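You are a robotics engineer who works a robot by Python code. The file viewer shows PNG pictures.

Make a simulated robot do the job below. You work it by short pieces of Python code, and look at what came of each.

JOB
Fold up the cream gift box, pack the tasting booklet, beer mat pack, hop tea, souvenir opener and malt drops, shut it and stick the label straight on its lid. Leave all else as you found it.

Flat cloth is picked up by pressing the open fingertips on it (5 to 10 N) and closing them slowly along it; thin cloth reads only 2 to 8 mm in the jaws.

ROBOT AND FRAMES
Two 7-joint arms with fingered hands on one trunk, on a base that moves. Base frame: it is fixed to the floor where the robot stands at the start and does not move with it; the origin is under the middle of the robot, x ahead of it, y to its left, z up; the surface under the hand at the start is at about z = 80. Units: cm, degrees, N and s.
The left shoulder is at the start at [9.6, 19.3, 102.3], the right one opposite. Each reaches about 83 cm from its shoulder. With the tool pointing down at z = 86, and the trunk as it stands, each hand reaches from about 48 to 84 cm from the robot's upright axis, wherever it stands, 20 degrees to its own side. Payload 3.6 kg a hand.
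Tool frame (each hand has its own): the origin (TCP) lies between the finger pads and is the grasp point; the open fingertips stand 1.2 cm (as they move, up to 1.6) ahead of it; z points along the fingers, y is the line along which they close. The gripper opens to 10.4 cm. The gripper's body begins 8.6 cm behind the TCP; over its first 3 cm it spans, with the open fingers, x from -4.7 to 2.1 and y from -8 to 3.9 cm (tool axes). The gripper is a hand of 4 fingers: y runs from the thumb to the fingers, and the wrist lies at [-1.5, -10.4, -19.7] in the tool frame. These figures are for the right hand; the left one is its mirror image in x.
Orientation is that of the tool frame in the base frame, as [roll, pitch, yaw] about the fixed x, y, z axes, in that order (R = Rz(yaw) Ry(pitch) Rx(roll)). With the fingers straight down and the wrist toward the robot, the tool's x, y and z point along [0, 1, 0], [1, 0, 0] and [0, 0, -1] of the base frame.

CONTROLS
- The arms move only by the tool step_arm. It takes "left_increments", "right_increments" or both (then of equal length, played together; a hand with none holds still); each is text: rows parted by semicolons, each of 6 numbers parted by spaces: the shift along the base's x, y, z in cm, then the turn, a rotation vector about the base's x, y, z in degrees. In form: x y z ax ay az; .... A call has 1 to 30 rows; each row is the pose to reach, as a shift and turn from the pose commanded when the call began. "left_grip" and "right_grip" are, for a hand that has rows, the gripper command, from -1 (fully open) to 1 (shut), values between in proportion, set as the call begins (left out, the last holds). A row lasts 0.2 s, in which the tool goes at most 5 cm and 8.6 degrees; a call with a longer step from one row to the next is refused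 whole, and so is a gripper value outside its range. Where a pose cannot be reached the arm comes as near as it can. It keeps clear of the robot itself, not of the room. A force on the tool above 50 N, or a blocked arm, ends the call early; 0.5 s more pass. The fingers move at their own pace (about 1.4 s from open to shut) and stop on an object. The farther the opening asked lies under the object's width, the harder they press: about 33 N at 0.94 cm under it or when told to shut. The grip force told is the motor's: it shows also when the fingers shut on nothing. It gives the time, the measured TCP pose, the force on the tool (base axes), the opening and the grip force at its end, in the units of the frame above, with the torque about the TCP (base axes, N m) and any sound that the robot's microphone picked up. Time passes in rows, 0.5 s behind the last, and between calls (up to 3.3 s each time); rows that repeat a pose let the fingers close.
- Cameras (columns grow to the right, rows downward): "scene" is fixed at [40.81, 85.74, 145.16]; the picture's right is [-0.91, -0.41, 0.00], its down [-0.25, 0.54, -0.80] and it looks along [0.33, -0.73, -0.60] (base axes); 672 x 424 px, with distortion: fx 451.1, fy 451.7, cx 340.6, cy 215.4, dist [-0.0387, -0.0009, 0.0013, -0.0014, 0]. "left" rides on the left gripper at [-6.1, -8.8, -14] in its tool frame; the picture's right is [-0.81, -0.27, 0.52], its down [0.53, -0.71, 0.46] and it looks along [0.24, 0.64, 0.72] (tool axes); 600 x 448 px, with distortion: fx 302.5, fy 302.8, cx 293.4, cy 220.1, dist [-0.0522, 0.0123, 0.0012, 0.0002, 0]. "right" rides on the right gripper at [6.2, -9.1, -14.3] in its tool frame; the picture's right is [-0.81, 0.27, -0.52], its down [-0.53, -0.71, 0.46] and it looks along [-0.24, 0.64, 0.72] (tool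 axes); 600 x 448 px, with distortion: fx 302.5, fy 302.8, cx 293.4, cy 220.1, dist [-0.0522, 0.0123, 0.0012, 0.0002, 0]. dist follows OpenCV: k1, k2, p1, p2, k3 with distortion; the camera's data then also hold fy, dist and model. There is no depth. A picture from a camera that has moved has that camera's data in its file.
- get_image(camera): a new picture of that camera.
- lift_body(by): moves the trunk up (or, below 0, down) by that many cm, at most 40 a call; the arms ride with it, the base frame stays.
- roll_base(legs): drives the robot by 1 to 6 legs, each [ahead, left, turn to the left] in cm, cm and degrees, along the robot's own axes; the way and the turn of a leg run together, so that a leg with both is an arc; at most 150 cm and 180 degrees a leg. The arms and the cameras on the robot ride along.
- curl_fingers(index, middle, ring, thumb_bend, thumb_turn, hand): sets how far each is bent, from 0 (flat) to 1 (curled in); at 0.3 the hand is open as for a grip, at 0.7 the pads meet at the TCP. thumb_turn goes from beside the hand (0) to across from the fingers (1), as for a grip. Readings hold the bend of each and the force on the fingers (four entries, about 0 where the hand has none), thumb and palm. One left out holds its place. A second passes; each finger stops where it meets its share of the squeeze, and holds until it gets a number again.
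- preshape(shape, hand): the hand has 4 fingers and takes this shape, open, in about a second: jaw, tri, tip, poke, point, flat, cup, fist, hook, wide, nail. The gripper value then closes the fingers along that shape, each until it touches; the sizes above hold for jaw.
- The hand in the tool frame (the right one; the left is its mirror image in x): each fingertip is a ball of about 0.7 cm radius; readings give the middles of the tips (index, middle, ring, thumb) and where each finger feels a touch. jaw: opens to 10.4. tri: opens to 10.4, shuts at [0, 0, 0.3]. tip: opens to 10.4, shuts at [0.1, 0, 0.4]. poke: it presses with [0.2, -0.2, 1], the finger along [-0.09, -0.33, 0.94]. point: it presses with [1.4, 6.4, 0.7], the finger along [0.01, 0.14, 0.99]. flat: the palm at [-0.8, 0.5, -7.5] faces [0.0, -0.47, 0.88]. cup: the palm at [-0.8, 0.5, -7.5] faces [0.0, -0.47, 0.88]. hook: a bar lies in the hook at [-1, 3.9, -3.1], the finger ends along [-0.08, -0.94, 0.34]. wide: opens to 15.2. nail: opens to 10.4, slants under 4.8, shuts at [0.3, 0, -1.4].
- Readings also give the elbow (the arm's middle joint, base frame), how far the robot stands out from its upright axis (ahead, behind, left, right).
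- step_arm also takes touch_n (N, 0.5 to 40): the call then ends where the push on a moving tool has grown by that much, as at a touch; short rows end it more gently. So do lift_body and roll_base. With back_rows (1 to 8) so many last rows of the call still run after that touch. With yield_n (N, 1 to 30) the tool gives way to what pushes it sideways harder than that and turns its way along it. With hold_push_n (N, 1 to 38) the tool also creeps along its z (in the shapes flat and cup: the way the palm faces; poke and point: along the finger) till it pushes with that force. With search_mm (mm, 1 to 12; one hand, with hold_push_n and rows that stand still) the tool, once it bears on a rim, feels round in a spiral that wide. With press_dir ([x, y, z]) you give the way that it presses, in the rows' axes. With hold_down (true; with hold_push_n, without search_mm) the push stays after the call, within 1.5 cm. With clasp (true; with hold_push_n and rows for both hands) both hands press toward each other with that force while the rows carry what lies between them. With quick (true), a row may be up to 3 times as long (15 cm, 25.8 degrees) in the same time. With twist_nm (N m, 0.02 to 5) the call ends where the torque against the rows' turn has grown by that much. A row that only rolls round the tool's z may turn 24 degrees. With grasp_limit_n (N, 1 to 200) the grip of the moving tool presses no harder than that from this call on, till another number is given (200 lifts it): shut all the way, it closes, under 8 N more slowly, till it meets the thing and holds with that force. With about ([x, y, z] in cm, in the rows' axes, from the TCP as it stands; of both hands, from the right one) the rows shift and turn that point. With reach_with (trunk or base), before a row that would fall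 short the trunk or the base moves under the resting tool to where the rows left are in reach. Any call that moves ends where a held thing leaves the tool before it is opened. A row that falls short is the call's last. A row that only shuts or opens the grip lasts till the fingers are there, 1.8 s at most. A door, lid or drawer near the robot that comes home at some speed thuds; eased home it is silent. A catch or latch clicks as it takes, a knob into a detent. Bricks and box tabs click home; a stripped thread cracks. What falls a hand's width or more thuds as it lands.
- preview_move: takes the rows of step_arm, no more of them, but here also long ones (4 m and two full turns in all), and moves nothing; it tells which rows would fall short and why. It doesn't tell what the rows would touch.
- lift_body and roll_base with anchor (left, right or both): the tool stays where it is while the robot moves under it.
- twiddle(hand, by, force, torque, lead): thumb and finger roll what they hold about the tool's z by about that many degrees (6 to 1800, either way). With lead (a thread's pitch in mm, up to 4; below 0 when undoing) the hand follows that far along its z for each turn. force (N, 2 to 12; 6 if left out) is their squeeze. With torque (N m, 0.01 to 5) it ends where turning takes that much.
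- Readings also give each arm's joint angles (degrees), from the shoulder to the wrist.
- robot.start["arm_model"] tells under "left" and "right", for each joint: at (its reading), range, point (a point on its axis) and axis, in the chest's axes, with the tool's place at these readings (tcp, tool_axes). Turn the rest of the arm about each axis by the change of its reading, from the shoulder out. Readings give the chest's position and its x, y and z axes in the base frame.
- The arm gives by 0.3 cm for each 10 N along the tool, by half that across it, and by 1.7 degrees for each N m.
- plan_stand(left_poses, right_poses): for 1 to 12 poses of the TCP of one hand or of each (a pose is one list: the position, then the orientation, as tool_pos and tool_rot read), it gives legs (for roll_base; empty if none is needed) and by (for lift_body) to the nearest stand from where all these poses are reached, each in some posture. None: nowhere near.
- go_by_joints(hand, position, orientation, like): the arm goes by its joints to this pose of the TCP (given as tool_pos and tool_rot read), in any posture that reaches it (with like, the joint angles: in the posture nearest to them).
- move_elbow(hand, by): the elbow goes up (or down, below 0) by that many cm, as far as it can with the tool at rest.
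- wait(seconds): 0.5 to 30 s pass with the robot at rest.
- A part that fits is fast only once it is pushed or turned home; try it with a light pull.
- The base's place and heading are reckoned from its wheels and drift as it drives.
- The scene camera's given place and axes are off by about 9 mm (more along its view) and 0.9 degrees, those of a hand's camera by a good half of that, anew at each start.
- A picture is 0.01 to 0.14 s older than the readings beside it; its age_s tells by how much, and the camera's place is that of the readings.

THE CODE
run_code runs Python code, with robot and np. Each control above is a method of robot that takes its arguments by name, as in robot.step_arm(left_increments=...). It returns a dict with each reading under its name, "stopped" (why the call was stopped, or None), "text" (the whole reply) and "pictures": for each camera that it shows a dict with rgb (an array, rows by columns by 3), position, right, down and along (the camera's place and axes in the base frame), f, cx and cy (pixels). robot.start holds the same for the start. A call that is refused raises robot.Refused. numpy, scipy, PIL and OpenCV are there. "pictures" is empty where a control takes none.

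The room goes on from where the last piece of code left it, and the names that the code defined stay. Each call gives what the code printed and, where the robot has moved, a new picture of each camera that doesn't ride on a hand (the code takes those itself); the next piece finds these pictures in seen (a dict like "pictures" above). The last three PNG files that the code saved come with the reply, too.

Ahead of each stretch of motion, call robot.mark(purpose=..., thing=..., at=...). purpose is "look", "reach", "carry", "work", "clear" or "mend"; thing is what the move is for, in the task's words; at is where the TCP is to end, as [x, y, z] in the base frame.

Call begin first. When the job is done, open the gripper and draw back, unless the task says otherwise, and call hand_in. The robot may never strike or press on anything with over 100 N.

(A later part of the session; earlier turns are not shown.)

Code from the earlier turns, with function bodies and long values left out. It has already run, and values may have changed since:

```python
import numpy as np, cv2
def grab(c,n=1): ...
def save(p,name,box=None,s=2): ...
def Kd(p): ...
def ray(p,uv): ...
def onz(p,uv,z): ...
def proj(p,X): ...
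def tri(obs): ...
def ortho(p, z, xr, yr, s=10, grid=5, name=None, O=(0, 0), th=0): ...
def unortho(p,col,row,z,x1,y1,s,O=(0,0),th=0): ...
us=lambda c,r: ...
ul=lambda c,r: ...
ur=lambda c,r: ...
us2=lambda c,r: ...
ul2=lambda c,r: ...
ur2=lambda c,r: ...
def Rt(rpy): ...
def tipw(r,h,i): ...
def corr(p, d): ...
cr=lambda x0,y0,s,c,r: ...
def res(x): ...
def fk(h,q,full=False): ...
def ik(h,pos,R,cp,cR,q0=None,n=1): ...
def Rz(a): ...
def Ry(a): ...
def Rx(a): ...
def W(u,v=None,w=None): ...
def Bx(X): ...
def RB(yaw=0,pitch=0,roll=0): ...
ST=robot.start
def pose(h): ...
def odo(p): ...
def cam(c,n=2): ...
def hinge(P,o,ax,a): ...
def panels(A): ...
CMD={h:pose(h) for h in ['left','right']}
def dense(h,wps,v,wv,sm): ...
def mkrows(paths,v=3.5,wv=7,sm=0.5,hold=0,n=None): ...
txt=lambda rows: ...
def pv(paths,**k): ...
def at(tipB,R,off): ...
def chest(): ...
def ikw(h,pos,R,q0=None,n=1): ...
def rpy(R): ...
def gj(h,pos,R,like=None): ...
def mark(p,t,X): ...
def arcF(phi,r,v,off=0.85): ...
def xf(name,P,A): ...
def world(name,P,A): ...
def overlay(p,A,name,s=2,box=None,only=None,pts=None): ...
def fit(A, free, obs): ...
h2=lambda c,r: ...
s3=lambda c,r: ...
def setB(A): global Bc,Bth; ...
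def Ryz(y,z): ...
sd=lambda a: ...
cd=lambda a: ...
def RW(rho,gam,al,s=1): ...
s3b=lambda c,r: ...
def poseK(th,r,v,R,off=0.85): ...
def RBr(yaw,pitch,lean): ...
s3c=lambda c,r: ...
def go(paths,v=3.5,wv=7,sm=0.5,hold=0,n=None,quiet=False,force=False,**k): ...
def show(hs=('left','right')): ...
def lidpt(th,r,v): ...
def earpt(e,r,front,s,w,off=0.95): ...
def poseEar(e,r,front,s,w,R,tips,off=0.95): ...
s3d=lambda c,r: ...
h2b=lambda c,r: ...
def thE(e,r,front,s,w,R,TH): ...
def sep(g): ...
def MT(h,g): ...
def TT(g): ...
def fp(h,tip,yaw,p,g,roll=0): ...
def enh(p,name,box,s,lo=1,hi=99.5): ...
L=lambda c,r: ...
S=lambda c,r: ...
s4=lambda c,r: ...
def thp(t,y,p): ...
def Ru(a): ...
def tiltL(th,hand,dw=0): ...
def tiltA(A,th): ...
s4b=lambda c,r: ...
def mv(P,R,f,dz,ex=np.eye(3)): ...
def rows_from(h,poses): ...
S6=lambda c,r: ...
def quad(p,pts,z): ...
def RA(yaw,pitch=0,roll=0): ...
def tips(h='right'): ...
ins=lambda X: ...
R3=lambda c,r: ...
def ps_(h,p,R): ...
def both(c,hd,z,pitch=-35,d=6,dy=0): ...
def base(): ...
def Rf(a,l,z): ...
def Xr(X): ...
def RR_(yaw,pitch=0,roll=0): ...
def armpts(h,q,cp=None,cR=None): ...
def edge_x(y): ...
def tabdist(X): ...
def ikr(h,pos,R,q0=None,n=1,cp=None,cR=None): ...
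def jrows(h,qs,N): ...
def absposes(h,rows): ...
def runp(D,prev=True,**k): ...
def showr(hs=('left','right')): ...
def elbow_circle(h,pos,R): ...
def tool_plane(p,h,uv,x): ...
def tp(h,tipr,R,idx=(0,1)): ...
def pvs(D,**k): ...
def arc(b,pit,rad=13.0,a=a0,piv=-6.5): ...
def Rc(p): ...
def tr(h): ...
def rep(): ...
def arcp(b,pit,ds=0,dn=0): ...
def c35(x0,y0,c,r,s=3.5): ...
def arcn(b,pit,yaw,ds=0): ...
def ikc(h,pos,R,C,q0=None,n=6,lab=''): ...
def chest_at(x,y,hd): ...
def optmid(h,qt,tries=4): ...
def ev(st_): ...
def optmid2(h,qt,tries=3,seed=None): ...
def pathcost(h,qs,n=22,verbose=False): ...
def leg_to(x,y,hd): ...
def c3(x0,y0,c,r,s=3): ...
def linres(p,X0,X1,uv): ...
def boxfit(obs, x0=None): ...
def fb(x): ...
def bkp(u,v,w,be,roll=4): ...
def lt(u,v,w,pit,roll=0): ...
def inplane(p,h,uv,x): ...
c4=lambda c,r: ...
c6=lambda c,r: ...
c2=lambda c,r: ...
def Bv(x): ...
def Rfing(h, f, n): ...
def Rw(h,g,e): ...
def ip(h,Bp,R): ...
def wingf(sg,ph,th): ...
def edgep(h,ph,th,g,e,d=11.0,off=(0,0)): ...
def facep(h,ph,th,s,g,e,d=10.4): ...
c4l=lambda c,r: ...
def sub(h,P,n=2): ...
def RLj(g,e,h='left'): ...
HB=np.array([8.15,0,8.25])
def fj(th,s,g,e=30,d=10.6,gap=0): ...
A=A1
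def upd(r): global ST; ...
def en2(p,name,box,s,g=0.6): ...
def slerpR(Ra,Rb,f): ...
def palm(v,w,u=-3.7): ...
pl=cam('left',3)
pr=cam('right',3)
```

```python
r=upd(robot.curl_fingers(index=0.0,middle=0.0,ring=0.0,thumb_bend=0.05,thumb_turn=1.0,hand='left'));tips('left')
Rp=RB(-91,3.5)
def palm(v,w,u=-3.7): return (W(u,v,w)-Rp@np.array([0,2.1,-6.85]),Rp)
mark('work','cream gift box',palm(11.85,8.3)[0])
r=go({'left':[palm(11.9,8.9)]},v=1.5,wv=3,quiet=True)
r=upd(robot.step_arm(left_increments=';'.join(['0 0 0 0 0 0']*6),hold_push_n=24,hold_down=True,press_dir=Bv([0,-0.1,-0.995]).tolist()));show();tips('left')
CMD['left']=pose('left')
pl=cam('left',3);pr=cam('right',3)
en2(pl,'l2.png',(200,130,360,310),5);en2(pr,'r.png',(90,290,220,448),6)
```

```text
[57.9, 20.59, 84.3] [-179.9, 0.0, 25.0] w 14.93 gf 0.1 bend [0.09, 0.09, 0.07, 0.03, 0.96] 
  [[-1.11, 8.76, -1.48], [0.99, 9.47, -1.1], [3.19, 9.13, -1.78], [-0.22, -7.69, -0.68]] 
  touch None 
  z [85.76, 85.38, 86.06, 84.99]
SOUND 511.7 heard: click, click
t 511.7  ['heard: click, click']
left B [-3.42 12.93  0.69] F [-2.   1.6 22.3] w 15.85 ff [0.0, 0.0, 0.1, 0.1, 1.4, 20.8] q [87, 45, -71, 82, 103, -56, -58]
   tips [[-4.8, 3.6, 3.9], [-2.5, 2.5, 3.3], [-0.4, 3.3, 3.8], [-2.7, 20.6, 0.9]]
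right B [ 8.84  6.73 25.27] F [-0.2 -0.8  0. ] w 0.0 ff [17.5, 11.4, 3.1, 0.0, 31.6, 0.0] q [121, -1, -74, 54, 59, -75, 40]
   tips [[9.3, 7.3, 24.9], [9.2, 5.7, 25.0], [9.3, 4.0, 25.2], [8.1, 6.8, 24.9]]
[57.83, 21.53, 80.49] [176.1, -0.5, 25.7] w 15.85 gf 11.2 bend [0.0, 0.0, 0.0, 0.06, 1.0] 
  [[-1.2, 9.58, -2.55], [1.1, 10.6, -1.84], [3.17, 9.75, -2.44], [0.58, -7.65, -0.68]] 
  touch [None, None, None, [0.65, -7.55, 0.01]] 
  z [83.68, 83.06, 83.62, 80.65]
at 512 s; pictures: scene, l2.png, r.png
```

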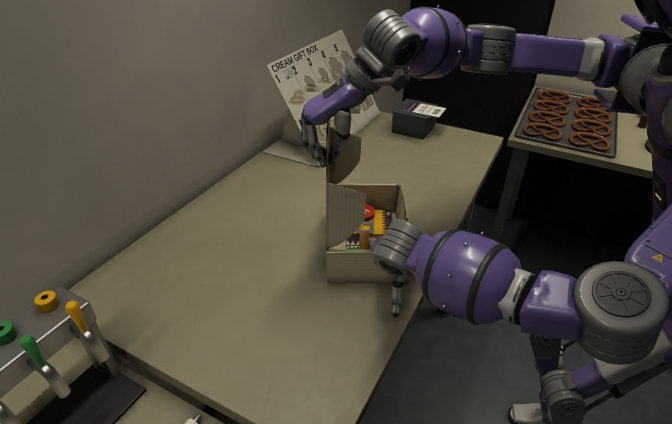

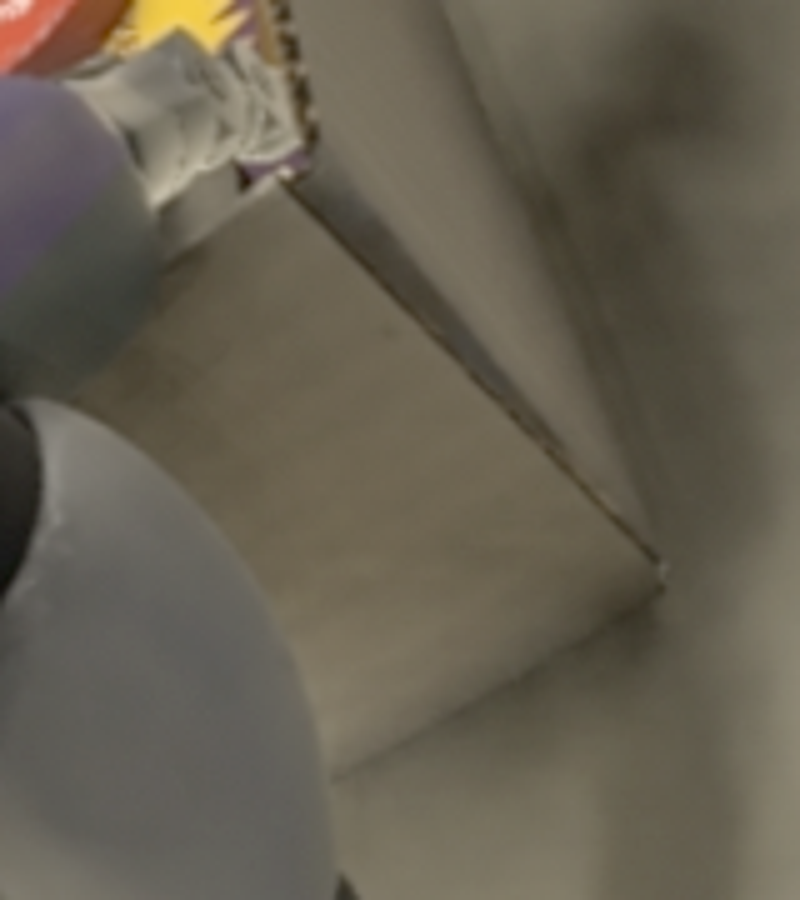

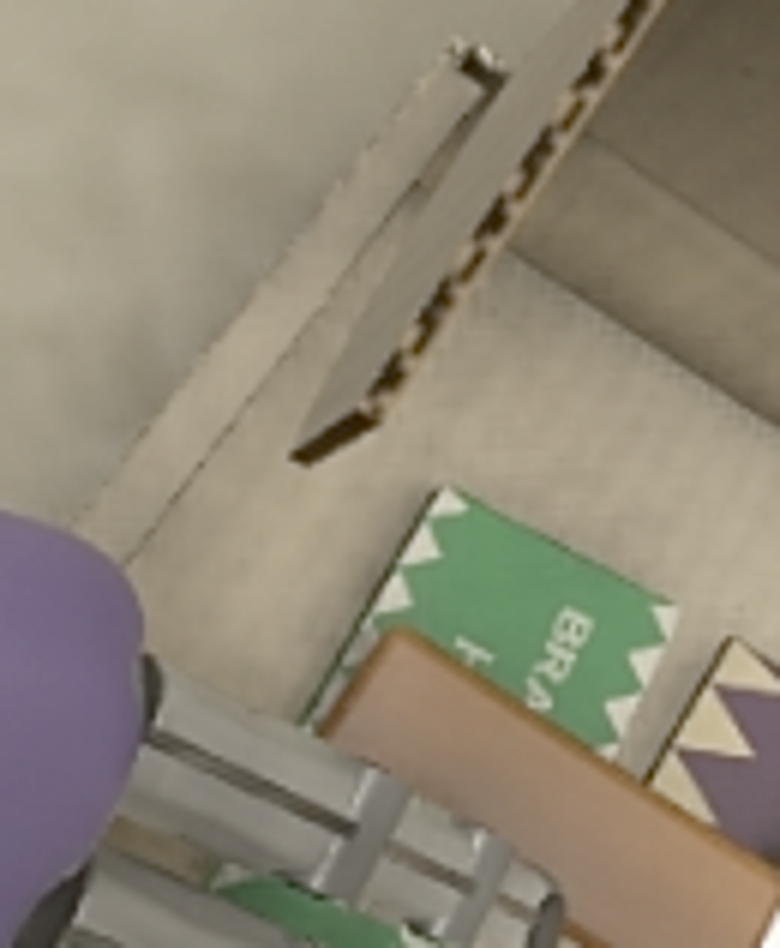

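```python
ps=cam('scene',3);overlay(pr,{**A,'wL':95},'r.png',2,only=['lid','wL','K','base','wR','tuck']);overlay(pl,{**A,'wL':95},'l.png',2,only=['lid','wR','K','base','F','sL','sR'])
```

```text
at 512 s; pictures: r.png, l.png
```

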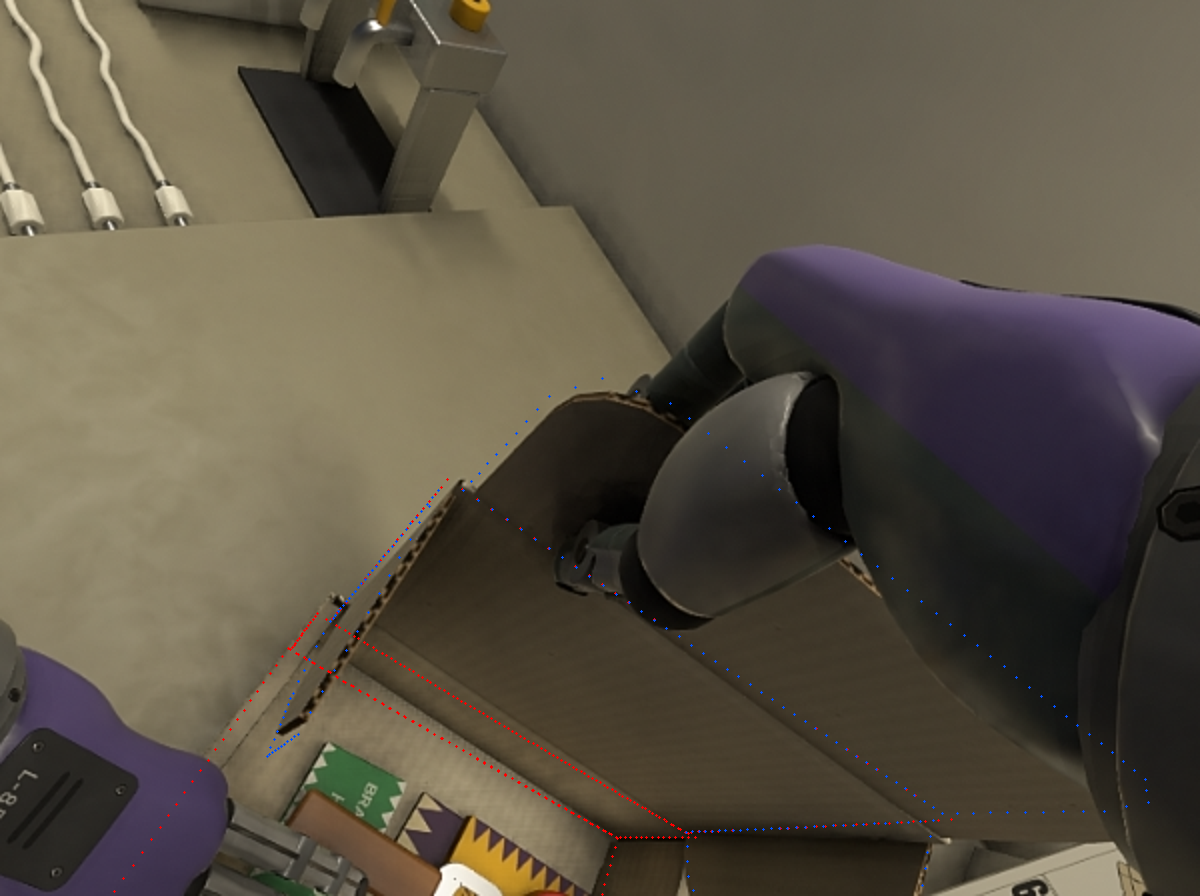

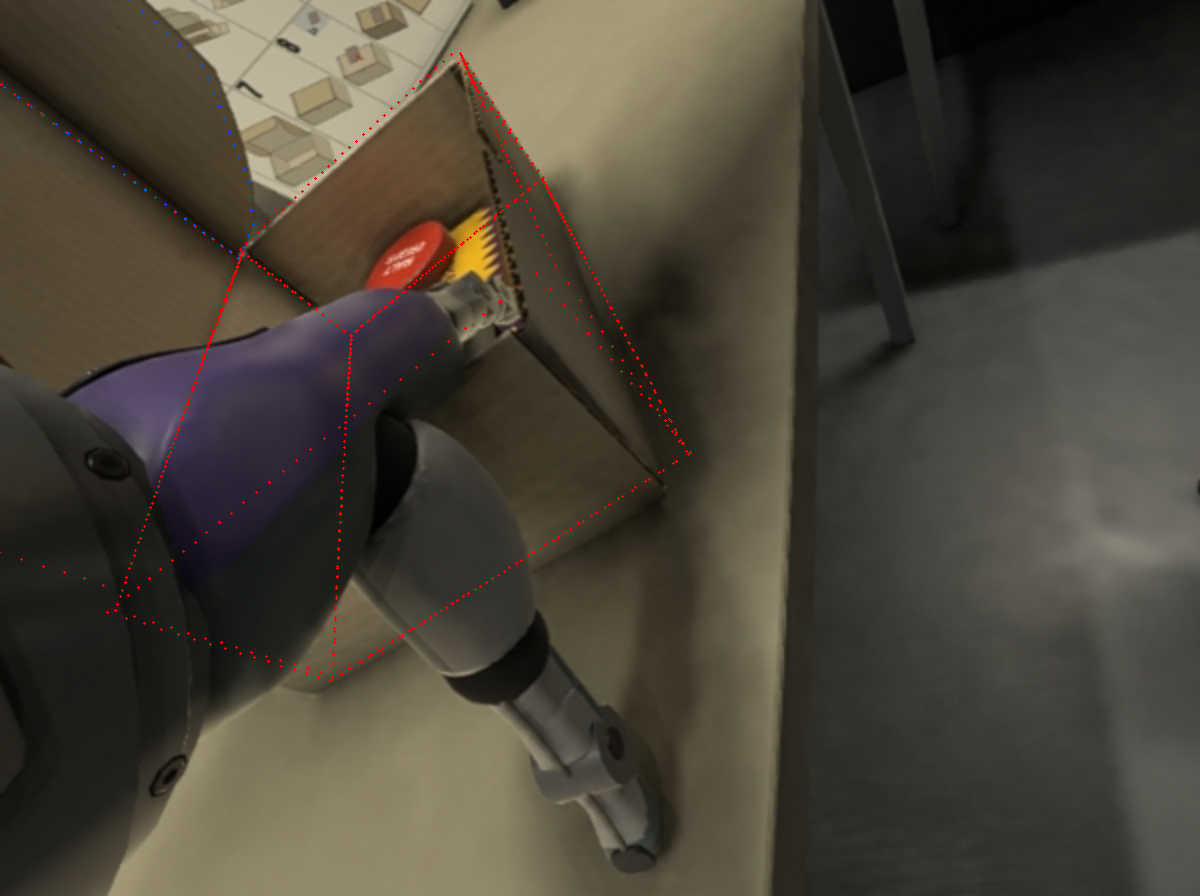

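```python
obs=[(pr,'lid',[31.25,11.0],c2(464,484)),(pr,'lid',[31.25,-11.0],c2(948,841)),(pr,'wL',[28.2,17.95],c2(303,722)),(pr,'wL',[22.6,17.95],c2(281,731)),
(pr,'K',[[15.8,-11],[15.8,11]],c2(380,628)),(pr,'K',[[15.8,-11],[15.8,11]],c2(650,806)),
(pr,'K',[[7.95,-11],[7.95,11]],c2(400,702)),(pr,'K',[[7.95,-11],[7.95,11]],c2(590,822)),
(pl,'F',[-15.8,-11.8],c2(463,57)),(pl,'F',[-15.8,11.8],c2(524,322)),(pl,'base',[-7.95,11.95],c2(663,486)),(pl,'base',[7.95,11.95],c2(318,690)),(pl,'K',[15.8,-11.1],c2(243,250))]
A1=fit({**A,'wL':95},['x','y','yaw','K','lid','wL','F'],obs)
A=A1;setB(A);show()
print(HB,[Bx(world('lid',[31.25,v],A))[0].round(2) for v in (11,0,-11)],Bx(world('lid',[15.8,0],A)).round(2))
```

```text
{'x': 66.96, 'y': 11.92, 'yaw': 23.6, 'K': 88.42, 'lid': 2.65, 'wL': 96.47, 'F': 86.44} res [-3.  -3.5  2.3  1.3  0.8 -1.2 -1.   2.2 -0.4  0.8 -1.2  0.1 -0.5 -1.
 -0.9 -6.4  1.3  0.4 -2.3 -1.  -1.5  4. ]
t 511.7  ['heard: click, click']
left B [-4.51 12.46  0.69] F [-2.1  1.6 22.3] w 15.85 ff [0.0, 0.0, 0.1, 0.1, 1.4, 20.8] q [87, 45, -71, 82, 103, -56, -58]
   tips [[-5.4, 3.0, 3.9], [-3.1, 2.1, 3.3], [-1.0, 3.0, 3.8], [-4.2, 20.2, 0.9]]
right B [ 8.03  6.86 25.27] F [-0.1 -0.8  0. ] w 0.0 ff [17.5, 11.4, 3.1, 0.0, 31.6, 0.0] q [121, -1, -74, 54, 59, -75, 40]
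   tips [[8.5, 7.5, 24.9], [8.4, 5.8, 25.0], [8.6, 4.1, 25.2], [7.3, 6.9, 24.9]]
[8.15 0.   8.25] [array([ 7.88, 10.89, 23.74]), array([ 7.88, -0.11, 23.69]), array([  7.88, -11.11,  23.64])] [[ 8.17 -0.04  8.25]]
at 512 s; pictures: none, as the robot has not moved
```

```python
Lg=15.45;sP=6.0;PC=np.array([0,-0.1,0.3]);vR=-2.0
def Dv(a): a=np.radians(a);return np.array([-np.sin(a),0,np.cos(a)])
def tk(ph,th,psi,s=sP,v=vR):
    R=RB(0,psi);return (W(*(HB+Lg*Dv(ph)+s*Dv(ph+th)+[0,v,0]))-R@PC,R)
def beta(th,s=sP): t=np.radians(th);return np.degrees(np.arctan2(s*np.sin(t),Lg+s*np.cos(t)))
P0=tk(1,0,0)
FP=[tk(1-beta(th),th,ps_) for th,ps_ in ((8,14),(20,26),(40,38),(60,48),(80,57),(102,66))]
q=ST['right_joint angles']
for p in [P0]+FP: q=ikw('right',p[0],p[1],q)
mark('reach','cream gift box',P0[0])
p0,R0=CMD['right']
r=go({'right':[(p0+[0,0,0.15],R0,0.12),(P0[0],P0[1])]},v=2.6,wv=4,right_grip=0.4)
pr=cam('right',3);overlay(pr,A,'r.png',2,only=['lid','tuck','K'])
```

```text
right q [127.   9. -77.  59.  65. -79.  41.] err 0.0 margin 32 elbowB [-25. -20.  41.] wristB [-3. -4. 50.]
right q [121.  17. -74.  79.  48. -75.  53.] err 0.0 margin 40 elbowB [-26. -24.  38.] wristB [-7. -4. 47.]
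right q [114.  21. -71.  90.  31. -74.  60.] err 0.0 margin 41 elbowB [-26. -26.  35.] wristB [-10.  -4.  43.]
right q [102.  21. -64.  98.  11. -72.  62.] err 0.0 margin 43 elbowB [-27. -27.  29.] wristB [-13.  -4.  38.]
right q [ 88.  19. -57. 102.  -8. -66.  60.] err 0.0 margin 42 elbowB [-30. -25.  22.] wristB [-14.  -4.  33.]
right q [ 79.  19. -55. 101. -25. -57.  65.] err 0.0 margin 42 elbowB [-32. -25.  18.] wristB [-15.  -4.  28.]
right q [ 72.  18. -55.  97. -45. -49.  78.] err 0.0 margin 41 elbowB [-34. -24.  15.] wristB [-15.  -4.  22.]
t 515.4  
right B [ 7.88 -2.24 30.1 ] F [-0.2  0.6  0. ] w 3.26 ff [0.1, 0.0, 0.0, 0.1, 0.0, 0.0] q [126, 10, -73, 60, 62, -81, 41]
   tips [[10.0, -1.6, 29.7], [10.2, -3.3, 29.8], [10.2, -4.9, 30.1], [5.4, -2.2, 29.7]]
at 515 s; pictures: scene, r.png
```

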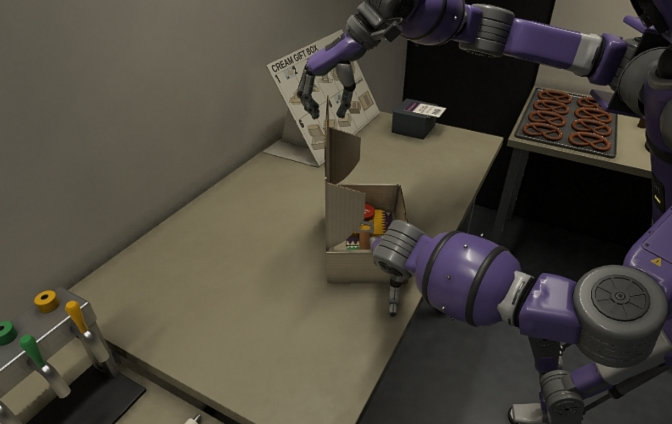

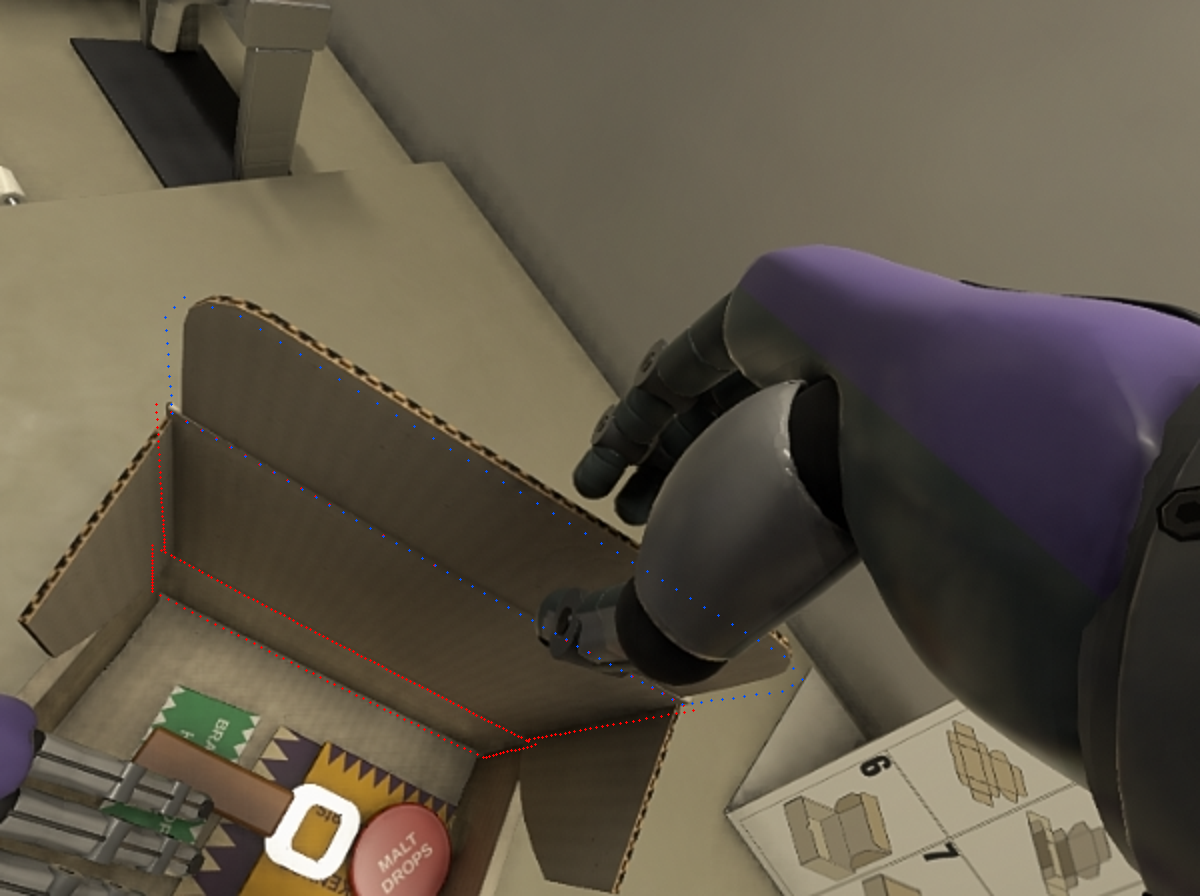

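```python
obs=[(pr,'lid',[31.25,11.0],c2(171,407)),(pr,'lid',[31.25,-11.0],c2(690,702)),(pr,'wR',[28.2,-17.95],c2(617,891)),(pr,'wR',[22.6,-17.95],c2(546,880)),(pr,'wL',[28.2,17.95],c2(24,620)),(pr,'wL',[22.6,17.95],c2(50,655)),(pr,'tuck',[[38.6,-8],[38.6,8]],c2(400,395))]
A2=fit(A,['x','y','lid','wL','wR','tuck'],obs)
mark('work','cream gift box',FP[-1][0])
r=upd(robot.step_arm(right_increments='0 0 0 0 0 0',right_grip=1));show(['right'])
r=go({'right':FP[:3]},v=1.2,wv=5.5,sm=0.3);show(['left']);tips('right')
pr=cam('right',3);overlay(pr,{**A,'lid':2.65-beta(40),'tuck':40},'r.png',2,only=['lid','tuck','K'])
```

```text
{'x': 67.17, 'y': 11.85, 'lid': 2.02, 'wL': 95.14, 'wR': 88.51, 'tuck': 1.4} res [-0.1 -3.2  2.6  0.2 -0.8  1.6  0.1  0.5 -0.4 -0.5  1.2 -0.1  0. ]
t 517.5  
right B [ 7.97 -2.3  30.09] F [ 0.9 -1.7  0.4] w 0.0 ff [15.9, 10.4, 7.2, 0.0, 32.9, 0.0] q [126, 10, -73, 60, 62, -80, 40]
   tips [[8.3, -1.7, 29.8], [8.4, -3.1, 29.6], [8.4, -5.2, 30.0], [7.2, -2.2, 30.0]]
right off by 0.8 0.9
t 519.8  
right B [ 7.46 -2.12 29.72] F [-0.4 -3.1 11.3] w 0.0 ff [18.4, 11.4, 10.9, 0.2, 39.3, 0.0] q [115, 26, -80, 100, 17, -69, 74]
   tips [[8.1, -1.5, 29.8], [8.2, -3.2, 29.7], [8.2, -4.6, 30.0], [7.2, -2.2, 29.2]]
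t 519.8  
left B [-4.54 12.46  0.8 ] F [ 0.1  0.6 22.7] w 15.97 ff [0.0, 0.0, 0.1, 0.1, 2.9, 20.0] q [88, 45, -71, 82, 103, -56, -58]
   tips [[-5.4, 3.1, 4.0], [-3.1, 2.1, 3.4], [-1.1, 3.0, 4.0], [-4.3, 20.2, 0.9]]
[74.64, 12.96, 109.52] [141.4, 0.2, 114.2] w 0.0 gf 32.4 bend [0.7, 0.7, 0.69, 0.7, 1.0] 
  [[0.65, 0.55, 0.35], [-1.04, 0.58, 0.43], [-2.48, 0.72, 0.21], [-0.04, -0.47, 0.25]] 
  touch [[0.61, 0.27, 0.08], [-1.07, 0.19, 0.33], [-2.54, 0.39, -0.03], [0.0, -0.12, 0.38]] 
  z [109.59, 109.55, 109.81, 109.03]
at 520 s; pictures: scene, r.png
```

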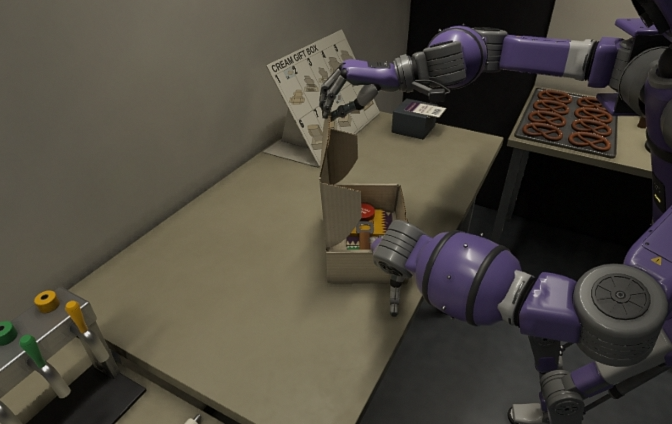

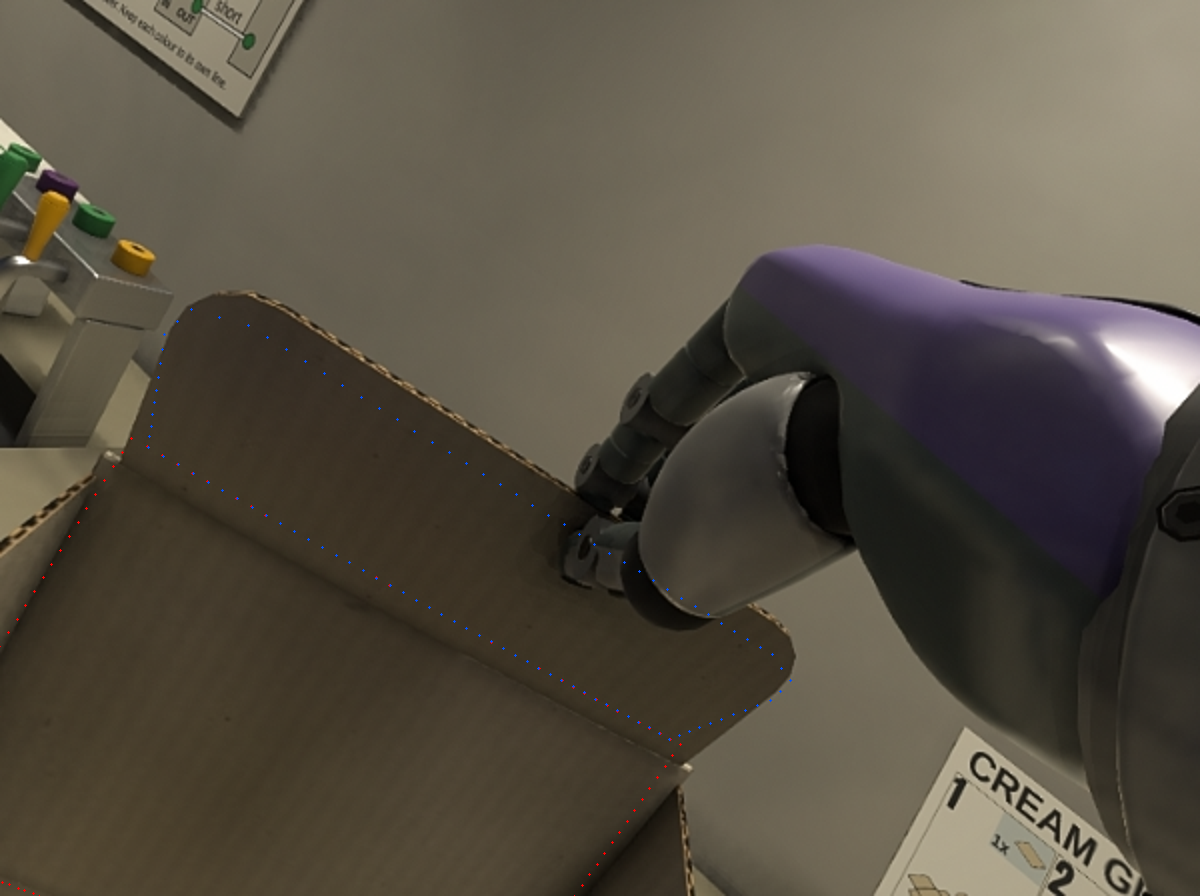

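```python
A['x'],A['y'],A['wR'],A['wL']=67.07,11.88,88.5,95.5;setB(A)
obs=[(pr,'lid',[31.25,11.0],c2(112,457)),(pr,'lid',[31.25,-11.0],c2(690,769)),(pr,'tuck',[[38.6,-8],[38.6,8]],c2(400,383)),(pr,'tuck',[[38.6,-8],[38.6,8]],c2(280,309))]
A2=fit(A,['lid','tuck'],obs);A2=fit(A,['lid','tuck','y','z'],obs)
print(Bx(CMD['right'][0]),Bx(FP[2][0]),ST['right_wrist_torque'])
```

```text
{'lid': -2.79, 'tuck': 22.61} res [-0.8 -4.3  0.5 -0.6  0.7 -0.7]
{'lid': -3.28, 'tuck': 20.32, 'y': 11.76, 'z': 79.89} res [ 0.4 -0.7 -0.4  1.2  0.7 -0.7]
[ 7.36935764 -2.04055582 29.72      ] [ 7.59731301 -1.92192606 28.95875599] [-0.17, 0.12, 0.29]
at 520 s; pictures: none, as the robot has not moved
```

```python
CMD['right']=FP[2]
FP2=[tk(1-beta(th),th,ps_,v=-2.1) for th,ps_ in ((60,47),(80,57),(100,68))]
r=go({'right':FP2},v=1.2,wv=5.5,sm=0.3);show(['left']);tips('right')
pr=cam('right',3);overlay(pr,{**A,'lid':2.65-beta(100),'tuck':100},'r.png',2,only=['lid','tuck','K'])
```

```text
t 521.7  
right B [ 7.42 -2.17 24.43] F [-1.  -0.1  5.5] w 0.0 ff [19.5, 12.2, 3.9, 0.0, 30.1, 0.0] q [98, 27, -88, 98, -39, -66, 102]
   tips [[7.9, -1.5, 24.8], [8.1, -3.2, 24.8], [7.6, -4.9, 25.0], [7.4, -2.1, 23.9]]
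t 521.7  
left B [-4.57 12.54  0.79] F [ 0.8 -0.2 23.9] w 15.95 ff [0.0, 0.0, 0.1, 0.0, 2.8, 20.9] q [88, 45, -71, 83, 103, -56, -58]
   tips [[-5.5, 3.1, 4.0], [-3.1, 2.2, 3.4], [-1.1, 3.1, 4.0], [-4.3, 20.2, 0.9]]
[74.74, 12.86, 104.23] [111.0, 0.5, 114.2] w 0.0 gf 33.4 bend [0.7, 0.7, 0.7, 0.7, 1.0] 
  [[0.65, 0.55, 0.35], [-1.05, 0.6, 0.44], [-2.74, 0.6, -0.03], [0.03, -0.5, 0.15]] 
  touch [[0.55, 0.26, 0.39], [-0.95, 0.15, 0.48], [-2.77, 0.19, 0.1], [0.08, -0.1, 0.16]] 
  z [104.61, 104.64, 104.82, 103.71]
at 522 s; pictures: scene, r.png
```

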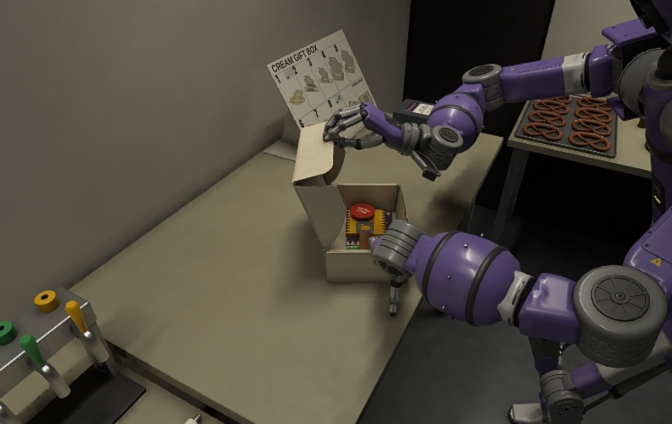

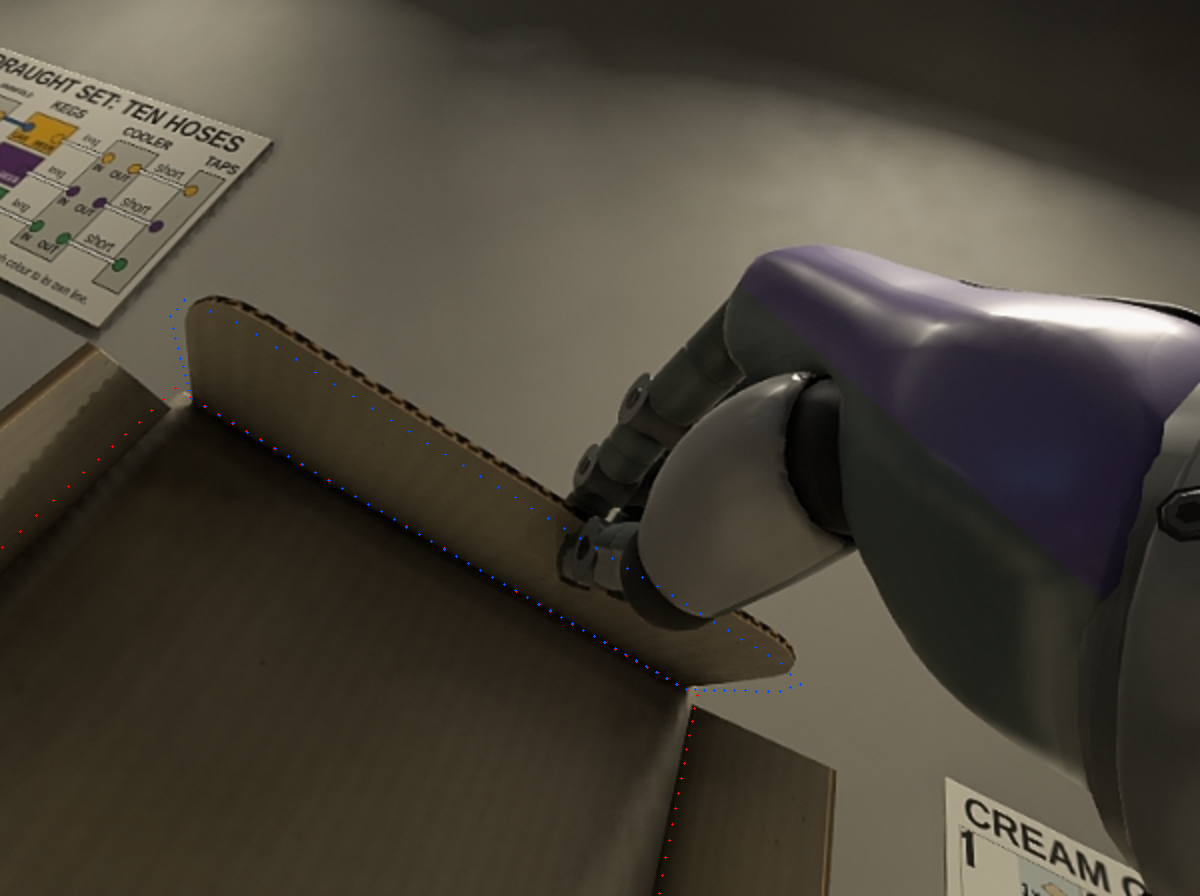

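```python
obs=[(pr,'lid',[31.25,11.0],c2(183,397)),(pr,'lid',[31.25,-11.0],c2(691,689)),(pr,'tuck',[[38.6,-8],[38.6,8]],c2(400,400)),(pr,'tuck',[[38.6,-8],[38.6,8]],c2(260,315)),(pr,'wR',[28.2,-17.95],c2(834,771)),(pr,'wR',[30.5,-11.1],c2(695,706)),(pr,'wL',[28.2,17.95],c2(93,346))]
A2=fit({**A,'lid':-19,'tuck':95},['lid','tuck','y','z','wR','wL'],obs)
pc=Bx(pose('right')[0]+pose('right')[1]@np.array([0,0.05,0.3]));ch=np.hypot(pc[0]-HB[0],pc[2]-HB[2]);print(pc,[np.degrees(np.arccos((ch**2-Lg**2-s**2)/(2*Lg*s))).round(1) for s in (5.8,6,6.2)])
```

```text
{'lid': -19.76, 'tuck': 94.26, 'y': 11.8, 'z': 79.92, 'wR': 87.4, 'wL': 94.5} res [-3.4 -0.6  1.6  5.2  0.9 -0.9 -0.   0.1 -1.2  6.3  0.8 -4.6]
[ 7.71894801 -2.16961763 24.36917095] [np.float64(93.9), np.float64(94.5), np.float64(95.1)]
at 522 s; pictures: none, as the robot has not moved
```

```python
pk=tk(1-beta(110),110,74,v=-2.1)
r=go({'right':[pk]},v=1.0,wv=5,hold=0)
BP=[tk(-14,88,68,v=-2.1),tk(-7,72,62,v=-2.1),tk(-1,60,57,v=-2.1)]
mark('clear','cream gift box',BP[-1][0])
r=go({'right':BP},v=1.8,wv=6,sm=0.4)
r=upd(robot.curl_fingers(index=0.0,middle=0.0,ring=0.0,thumb_bend=0.05,thumb_turn=0.7,hand='right'));show();tips('right')
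pr=cam('right',1);overlay(pr,{**A,'lid':1,'tuck':58},'r.png',2,only=['lid','tuck','K'])
```

```text
t 522.6  
right B [ 7.39 -2.02 23.37] F [0.5 1.7 5.7] w 0.0 ff [20.1, 15.0, 3.2, 0.1, 32.4, 0.0] q [95, 25, -89, 94, -50, -68, 108]
   tips [[7.9, -1.6, 23.9], [8.0, -3.3, 23.9], [7.5, -4.8, 24.0], [7.5, -2.0, 22.7]]
t 524.1  
right B [ 3.04 -2.15 27.05] F [ 0.7  2.8 -0.8] w 0.0 ff [18.2, 8.0, 4.1, 0.0, 30.2, 0.0] q [102, 31, -83, 114, -18, -73, 87]
   tips [[3.7, -1.7, 27.4], [3.7, -3.2, 27.2], [3.4, -4.9, 27.6], [2.8, -2.0, 26.4]]
t 525.4  
left B [-4.59 12.52  0.78] F [-0.2  0.6 24.7] w 15.97 ff [0.1, 0.0, 0.0, 0.0, 1.4, 23.0] q [88, 45, -71, 82, 103, -56, -58]
   tips [[-5.5, 3.1, 4.0], [-3.2, 2.1, 3.4], [-1.1, 3.1, 4.0], [-4.1, 20.1, 1.0]]
right B [ 3.14 -2.26 26.98] F [ 0.1 -0.  -0.1] w 11.7 ff [0.1, 0.0, 0.0, 0.1, 0.0, 0.1] q [102, 31, -83, 113, -18, -73, 87]
   tips [[6.3, -1.4, 30.8], [7.4, -3.3, 32.6], [6.7, -5.3, 33.0], [-2.1, 2.3, 21.4]]
[70.85, 11.06, 106.78] [122.8, 0.3, 113.7] w 11.7 gf 0.0 bend [0.35, 0.23, 0.23, 0.11, 0.67] 
  [[0.82, 4.96, 0.6], [-1.09, 7.04, 0.5], [-3.03, 6.98, -0.31], [4.59, -7.51, -1.42]] 
  touch None 
  z [110.62, 112.43, 112.83, 101.21]
at 525 s; pictures: scene, r.png
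```

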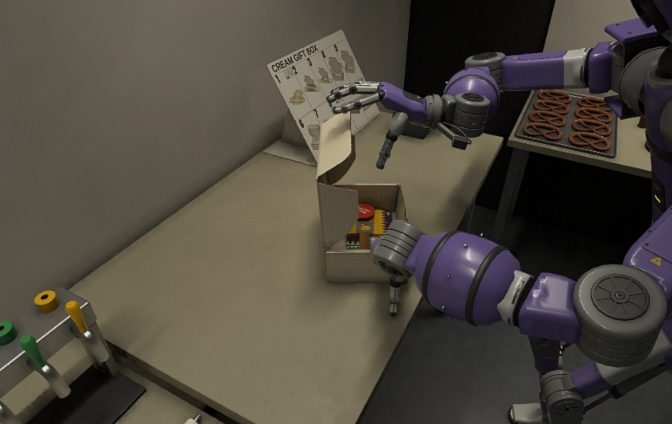

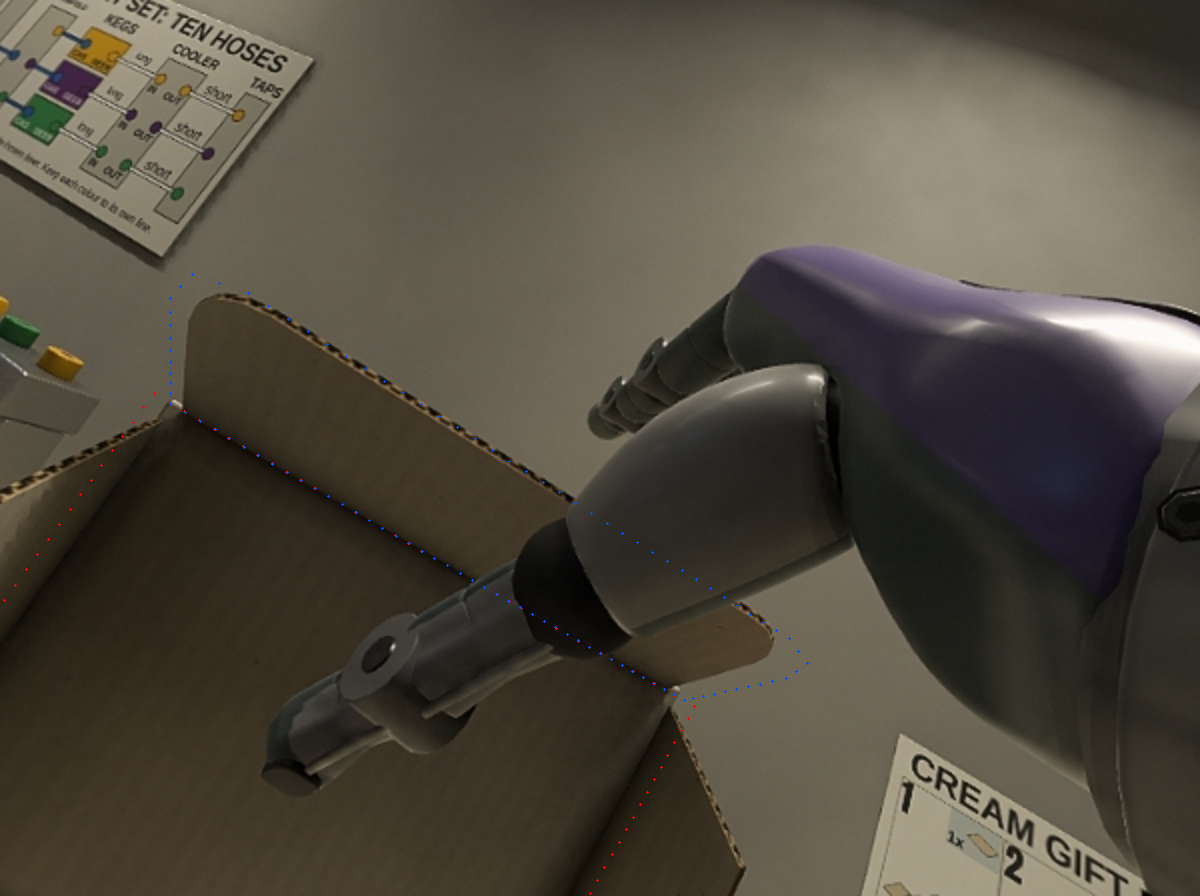

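```python
P=[(W(-5.5,-4,28),RB(8,50)),(W(-10,-9,22),RB(45,25)),(W(-7.5,-12.5,13.5),RB(78,8)),(W(-4.3,-13,8.5),RB(90,5))]
print(pvs({'right':P}))
q=ST['right_joint angles']
for p in P+[(W(-4.3,-13,0.8),RB(90,5))]: q=ikw('right',p[0],p[1],q)
mark('reach','cream gift box',W(-4.3,-13,1))
r=go({'right':P},v=3.8,wv=7.5,sm=0.6);tips('right')
pr=cam('right',3);pl=cam('left',3);overlay(pr,{**A,'lid':-2,'tuck':58},'r.png',2,only=['lid','K','F','base','sR','wR']);overlay(pl,None,'l.png',2)
```

```text
ok
right q [ 76.  35. -51. 134.  -4. -72.  57.] err 0.01 margin 10 elbowB [-36. -32.  19.] wristB [-27.  -9.  33.]
right q [ 84.  58. -47. 121.  77. -47.   3.] err 0.0 margin 23 elbowB [-42. -41.  27.] wristB [-22. -23.  35.]
right q [ 93.  44. -57.  86. 105. -73. -52.] err 0.0 margin 42 elbowB [-35. -36.  27.] wristB [ -9. -26.  32.]
right q [ 97.  33. -63.  63. 107. -81. -74.] err 0.0 margin 34 elbowB [-31. -32.  26.] wristB [ -3. -25.  27.]
right q [ 89.  28. -60.  55. 102. -78. -82.] err 0.0 margin 37 elbowB [-31. -29.  23.] wristB [ -3. -25.  20.]
t 529.5  
right B [ -4.29 -13.14   8.47] F [ 0.4 -0.2 -0.2] w 16.17 ff [0.1, 0.0, 0.1, 0.0, 0.0, 0.1] q [114, 36, -96, 64, 133, -68, -82]
   tips [[-5.5, -3.6, 11.9], [-3.2, -2.7, 11.4], [-1.0, -3.6, 11.7], [-8.9, -20.8, 9.2]]
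[68.4, -1.88, 88.27] [174.7, -0.1, -156.3] w 16.17 gf 0.0 bend [0.0, 0.0, 0.0, 0.1, 0.66] 
  [[1.23, 9.84, -2.55], [-1.09, 10.65, -1.91], [-3.31, 9.76, -2.33], [4.59, -7.51, -1.42]] 
  touch None 
  z [91.72, 91.15, 91.49, 89.0]
at 529 s; pictures: scene, r.png, l.png
```

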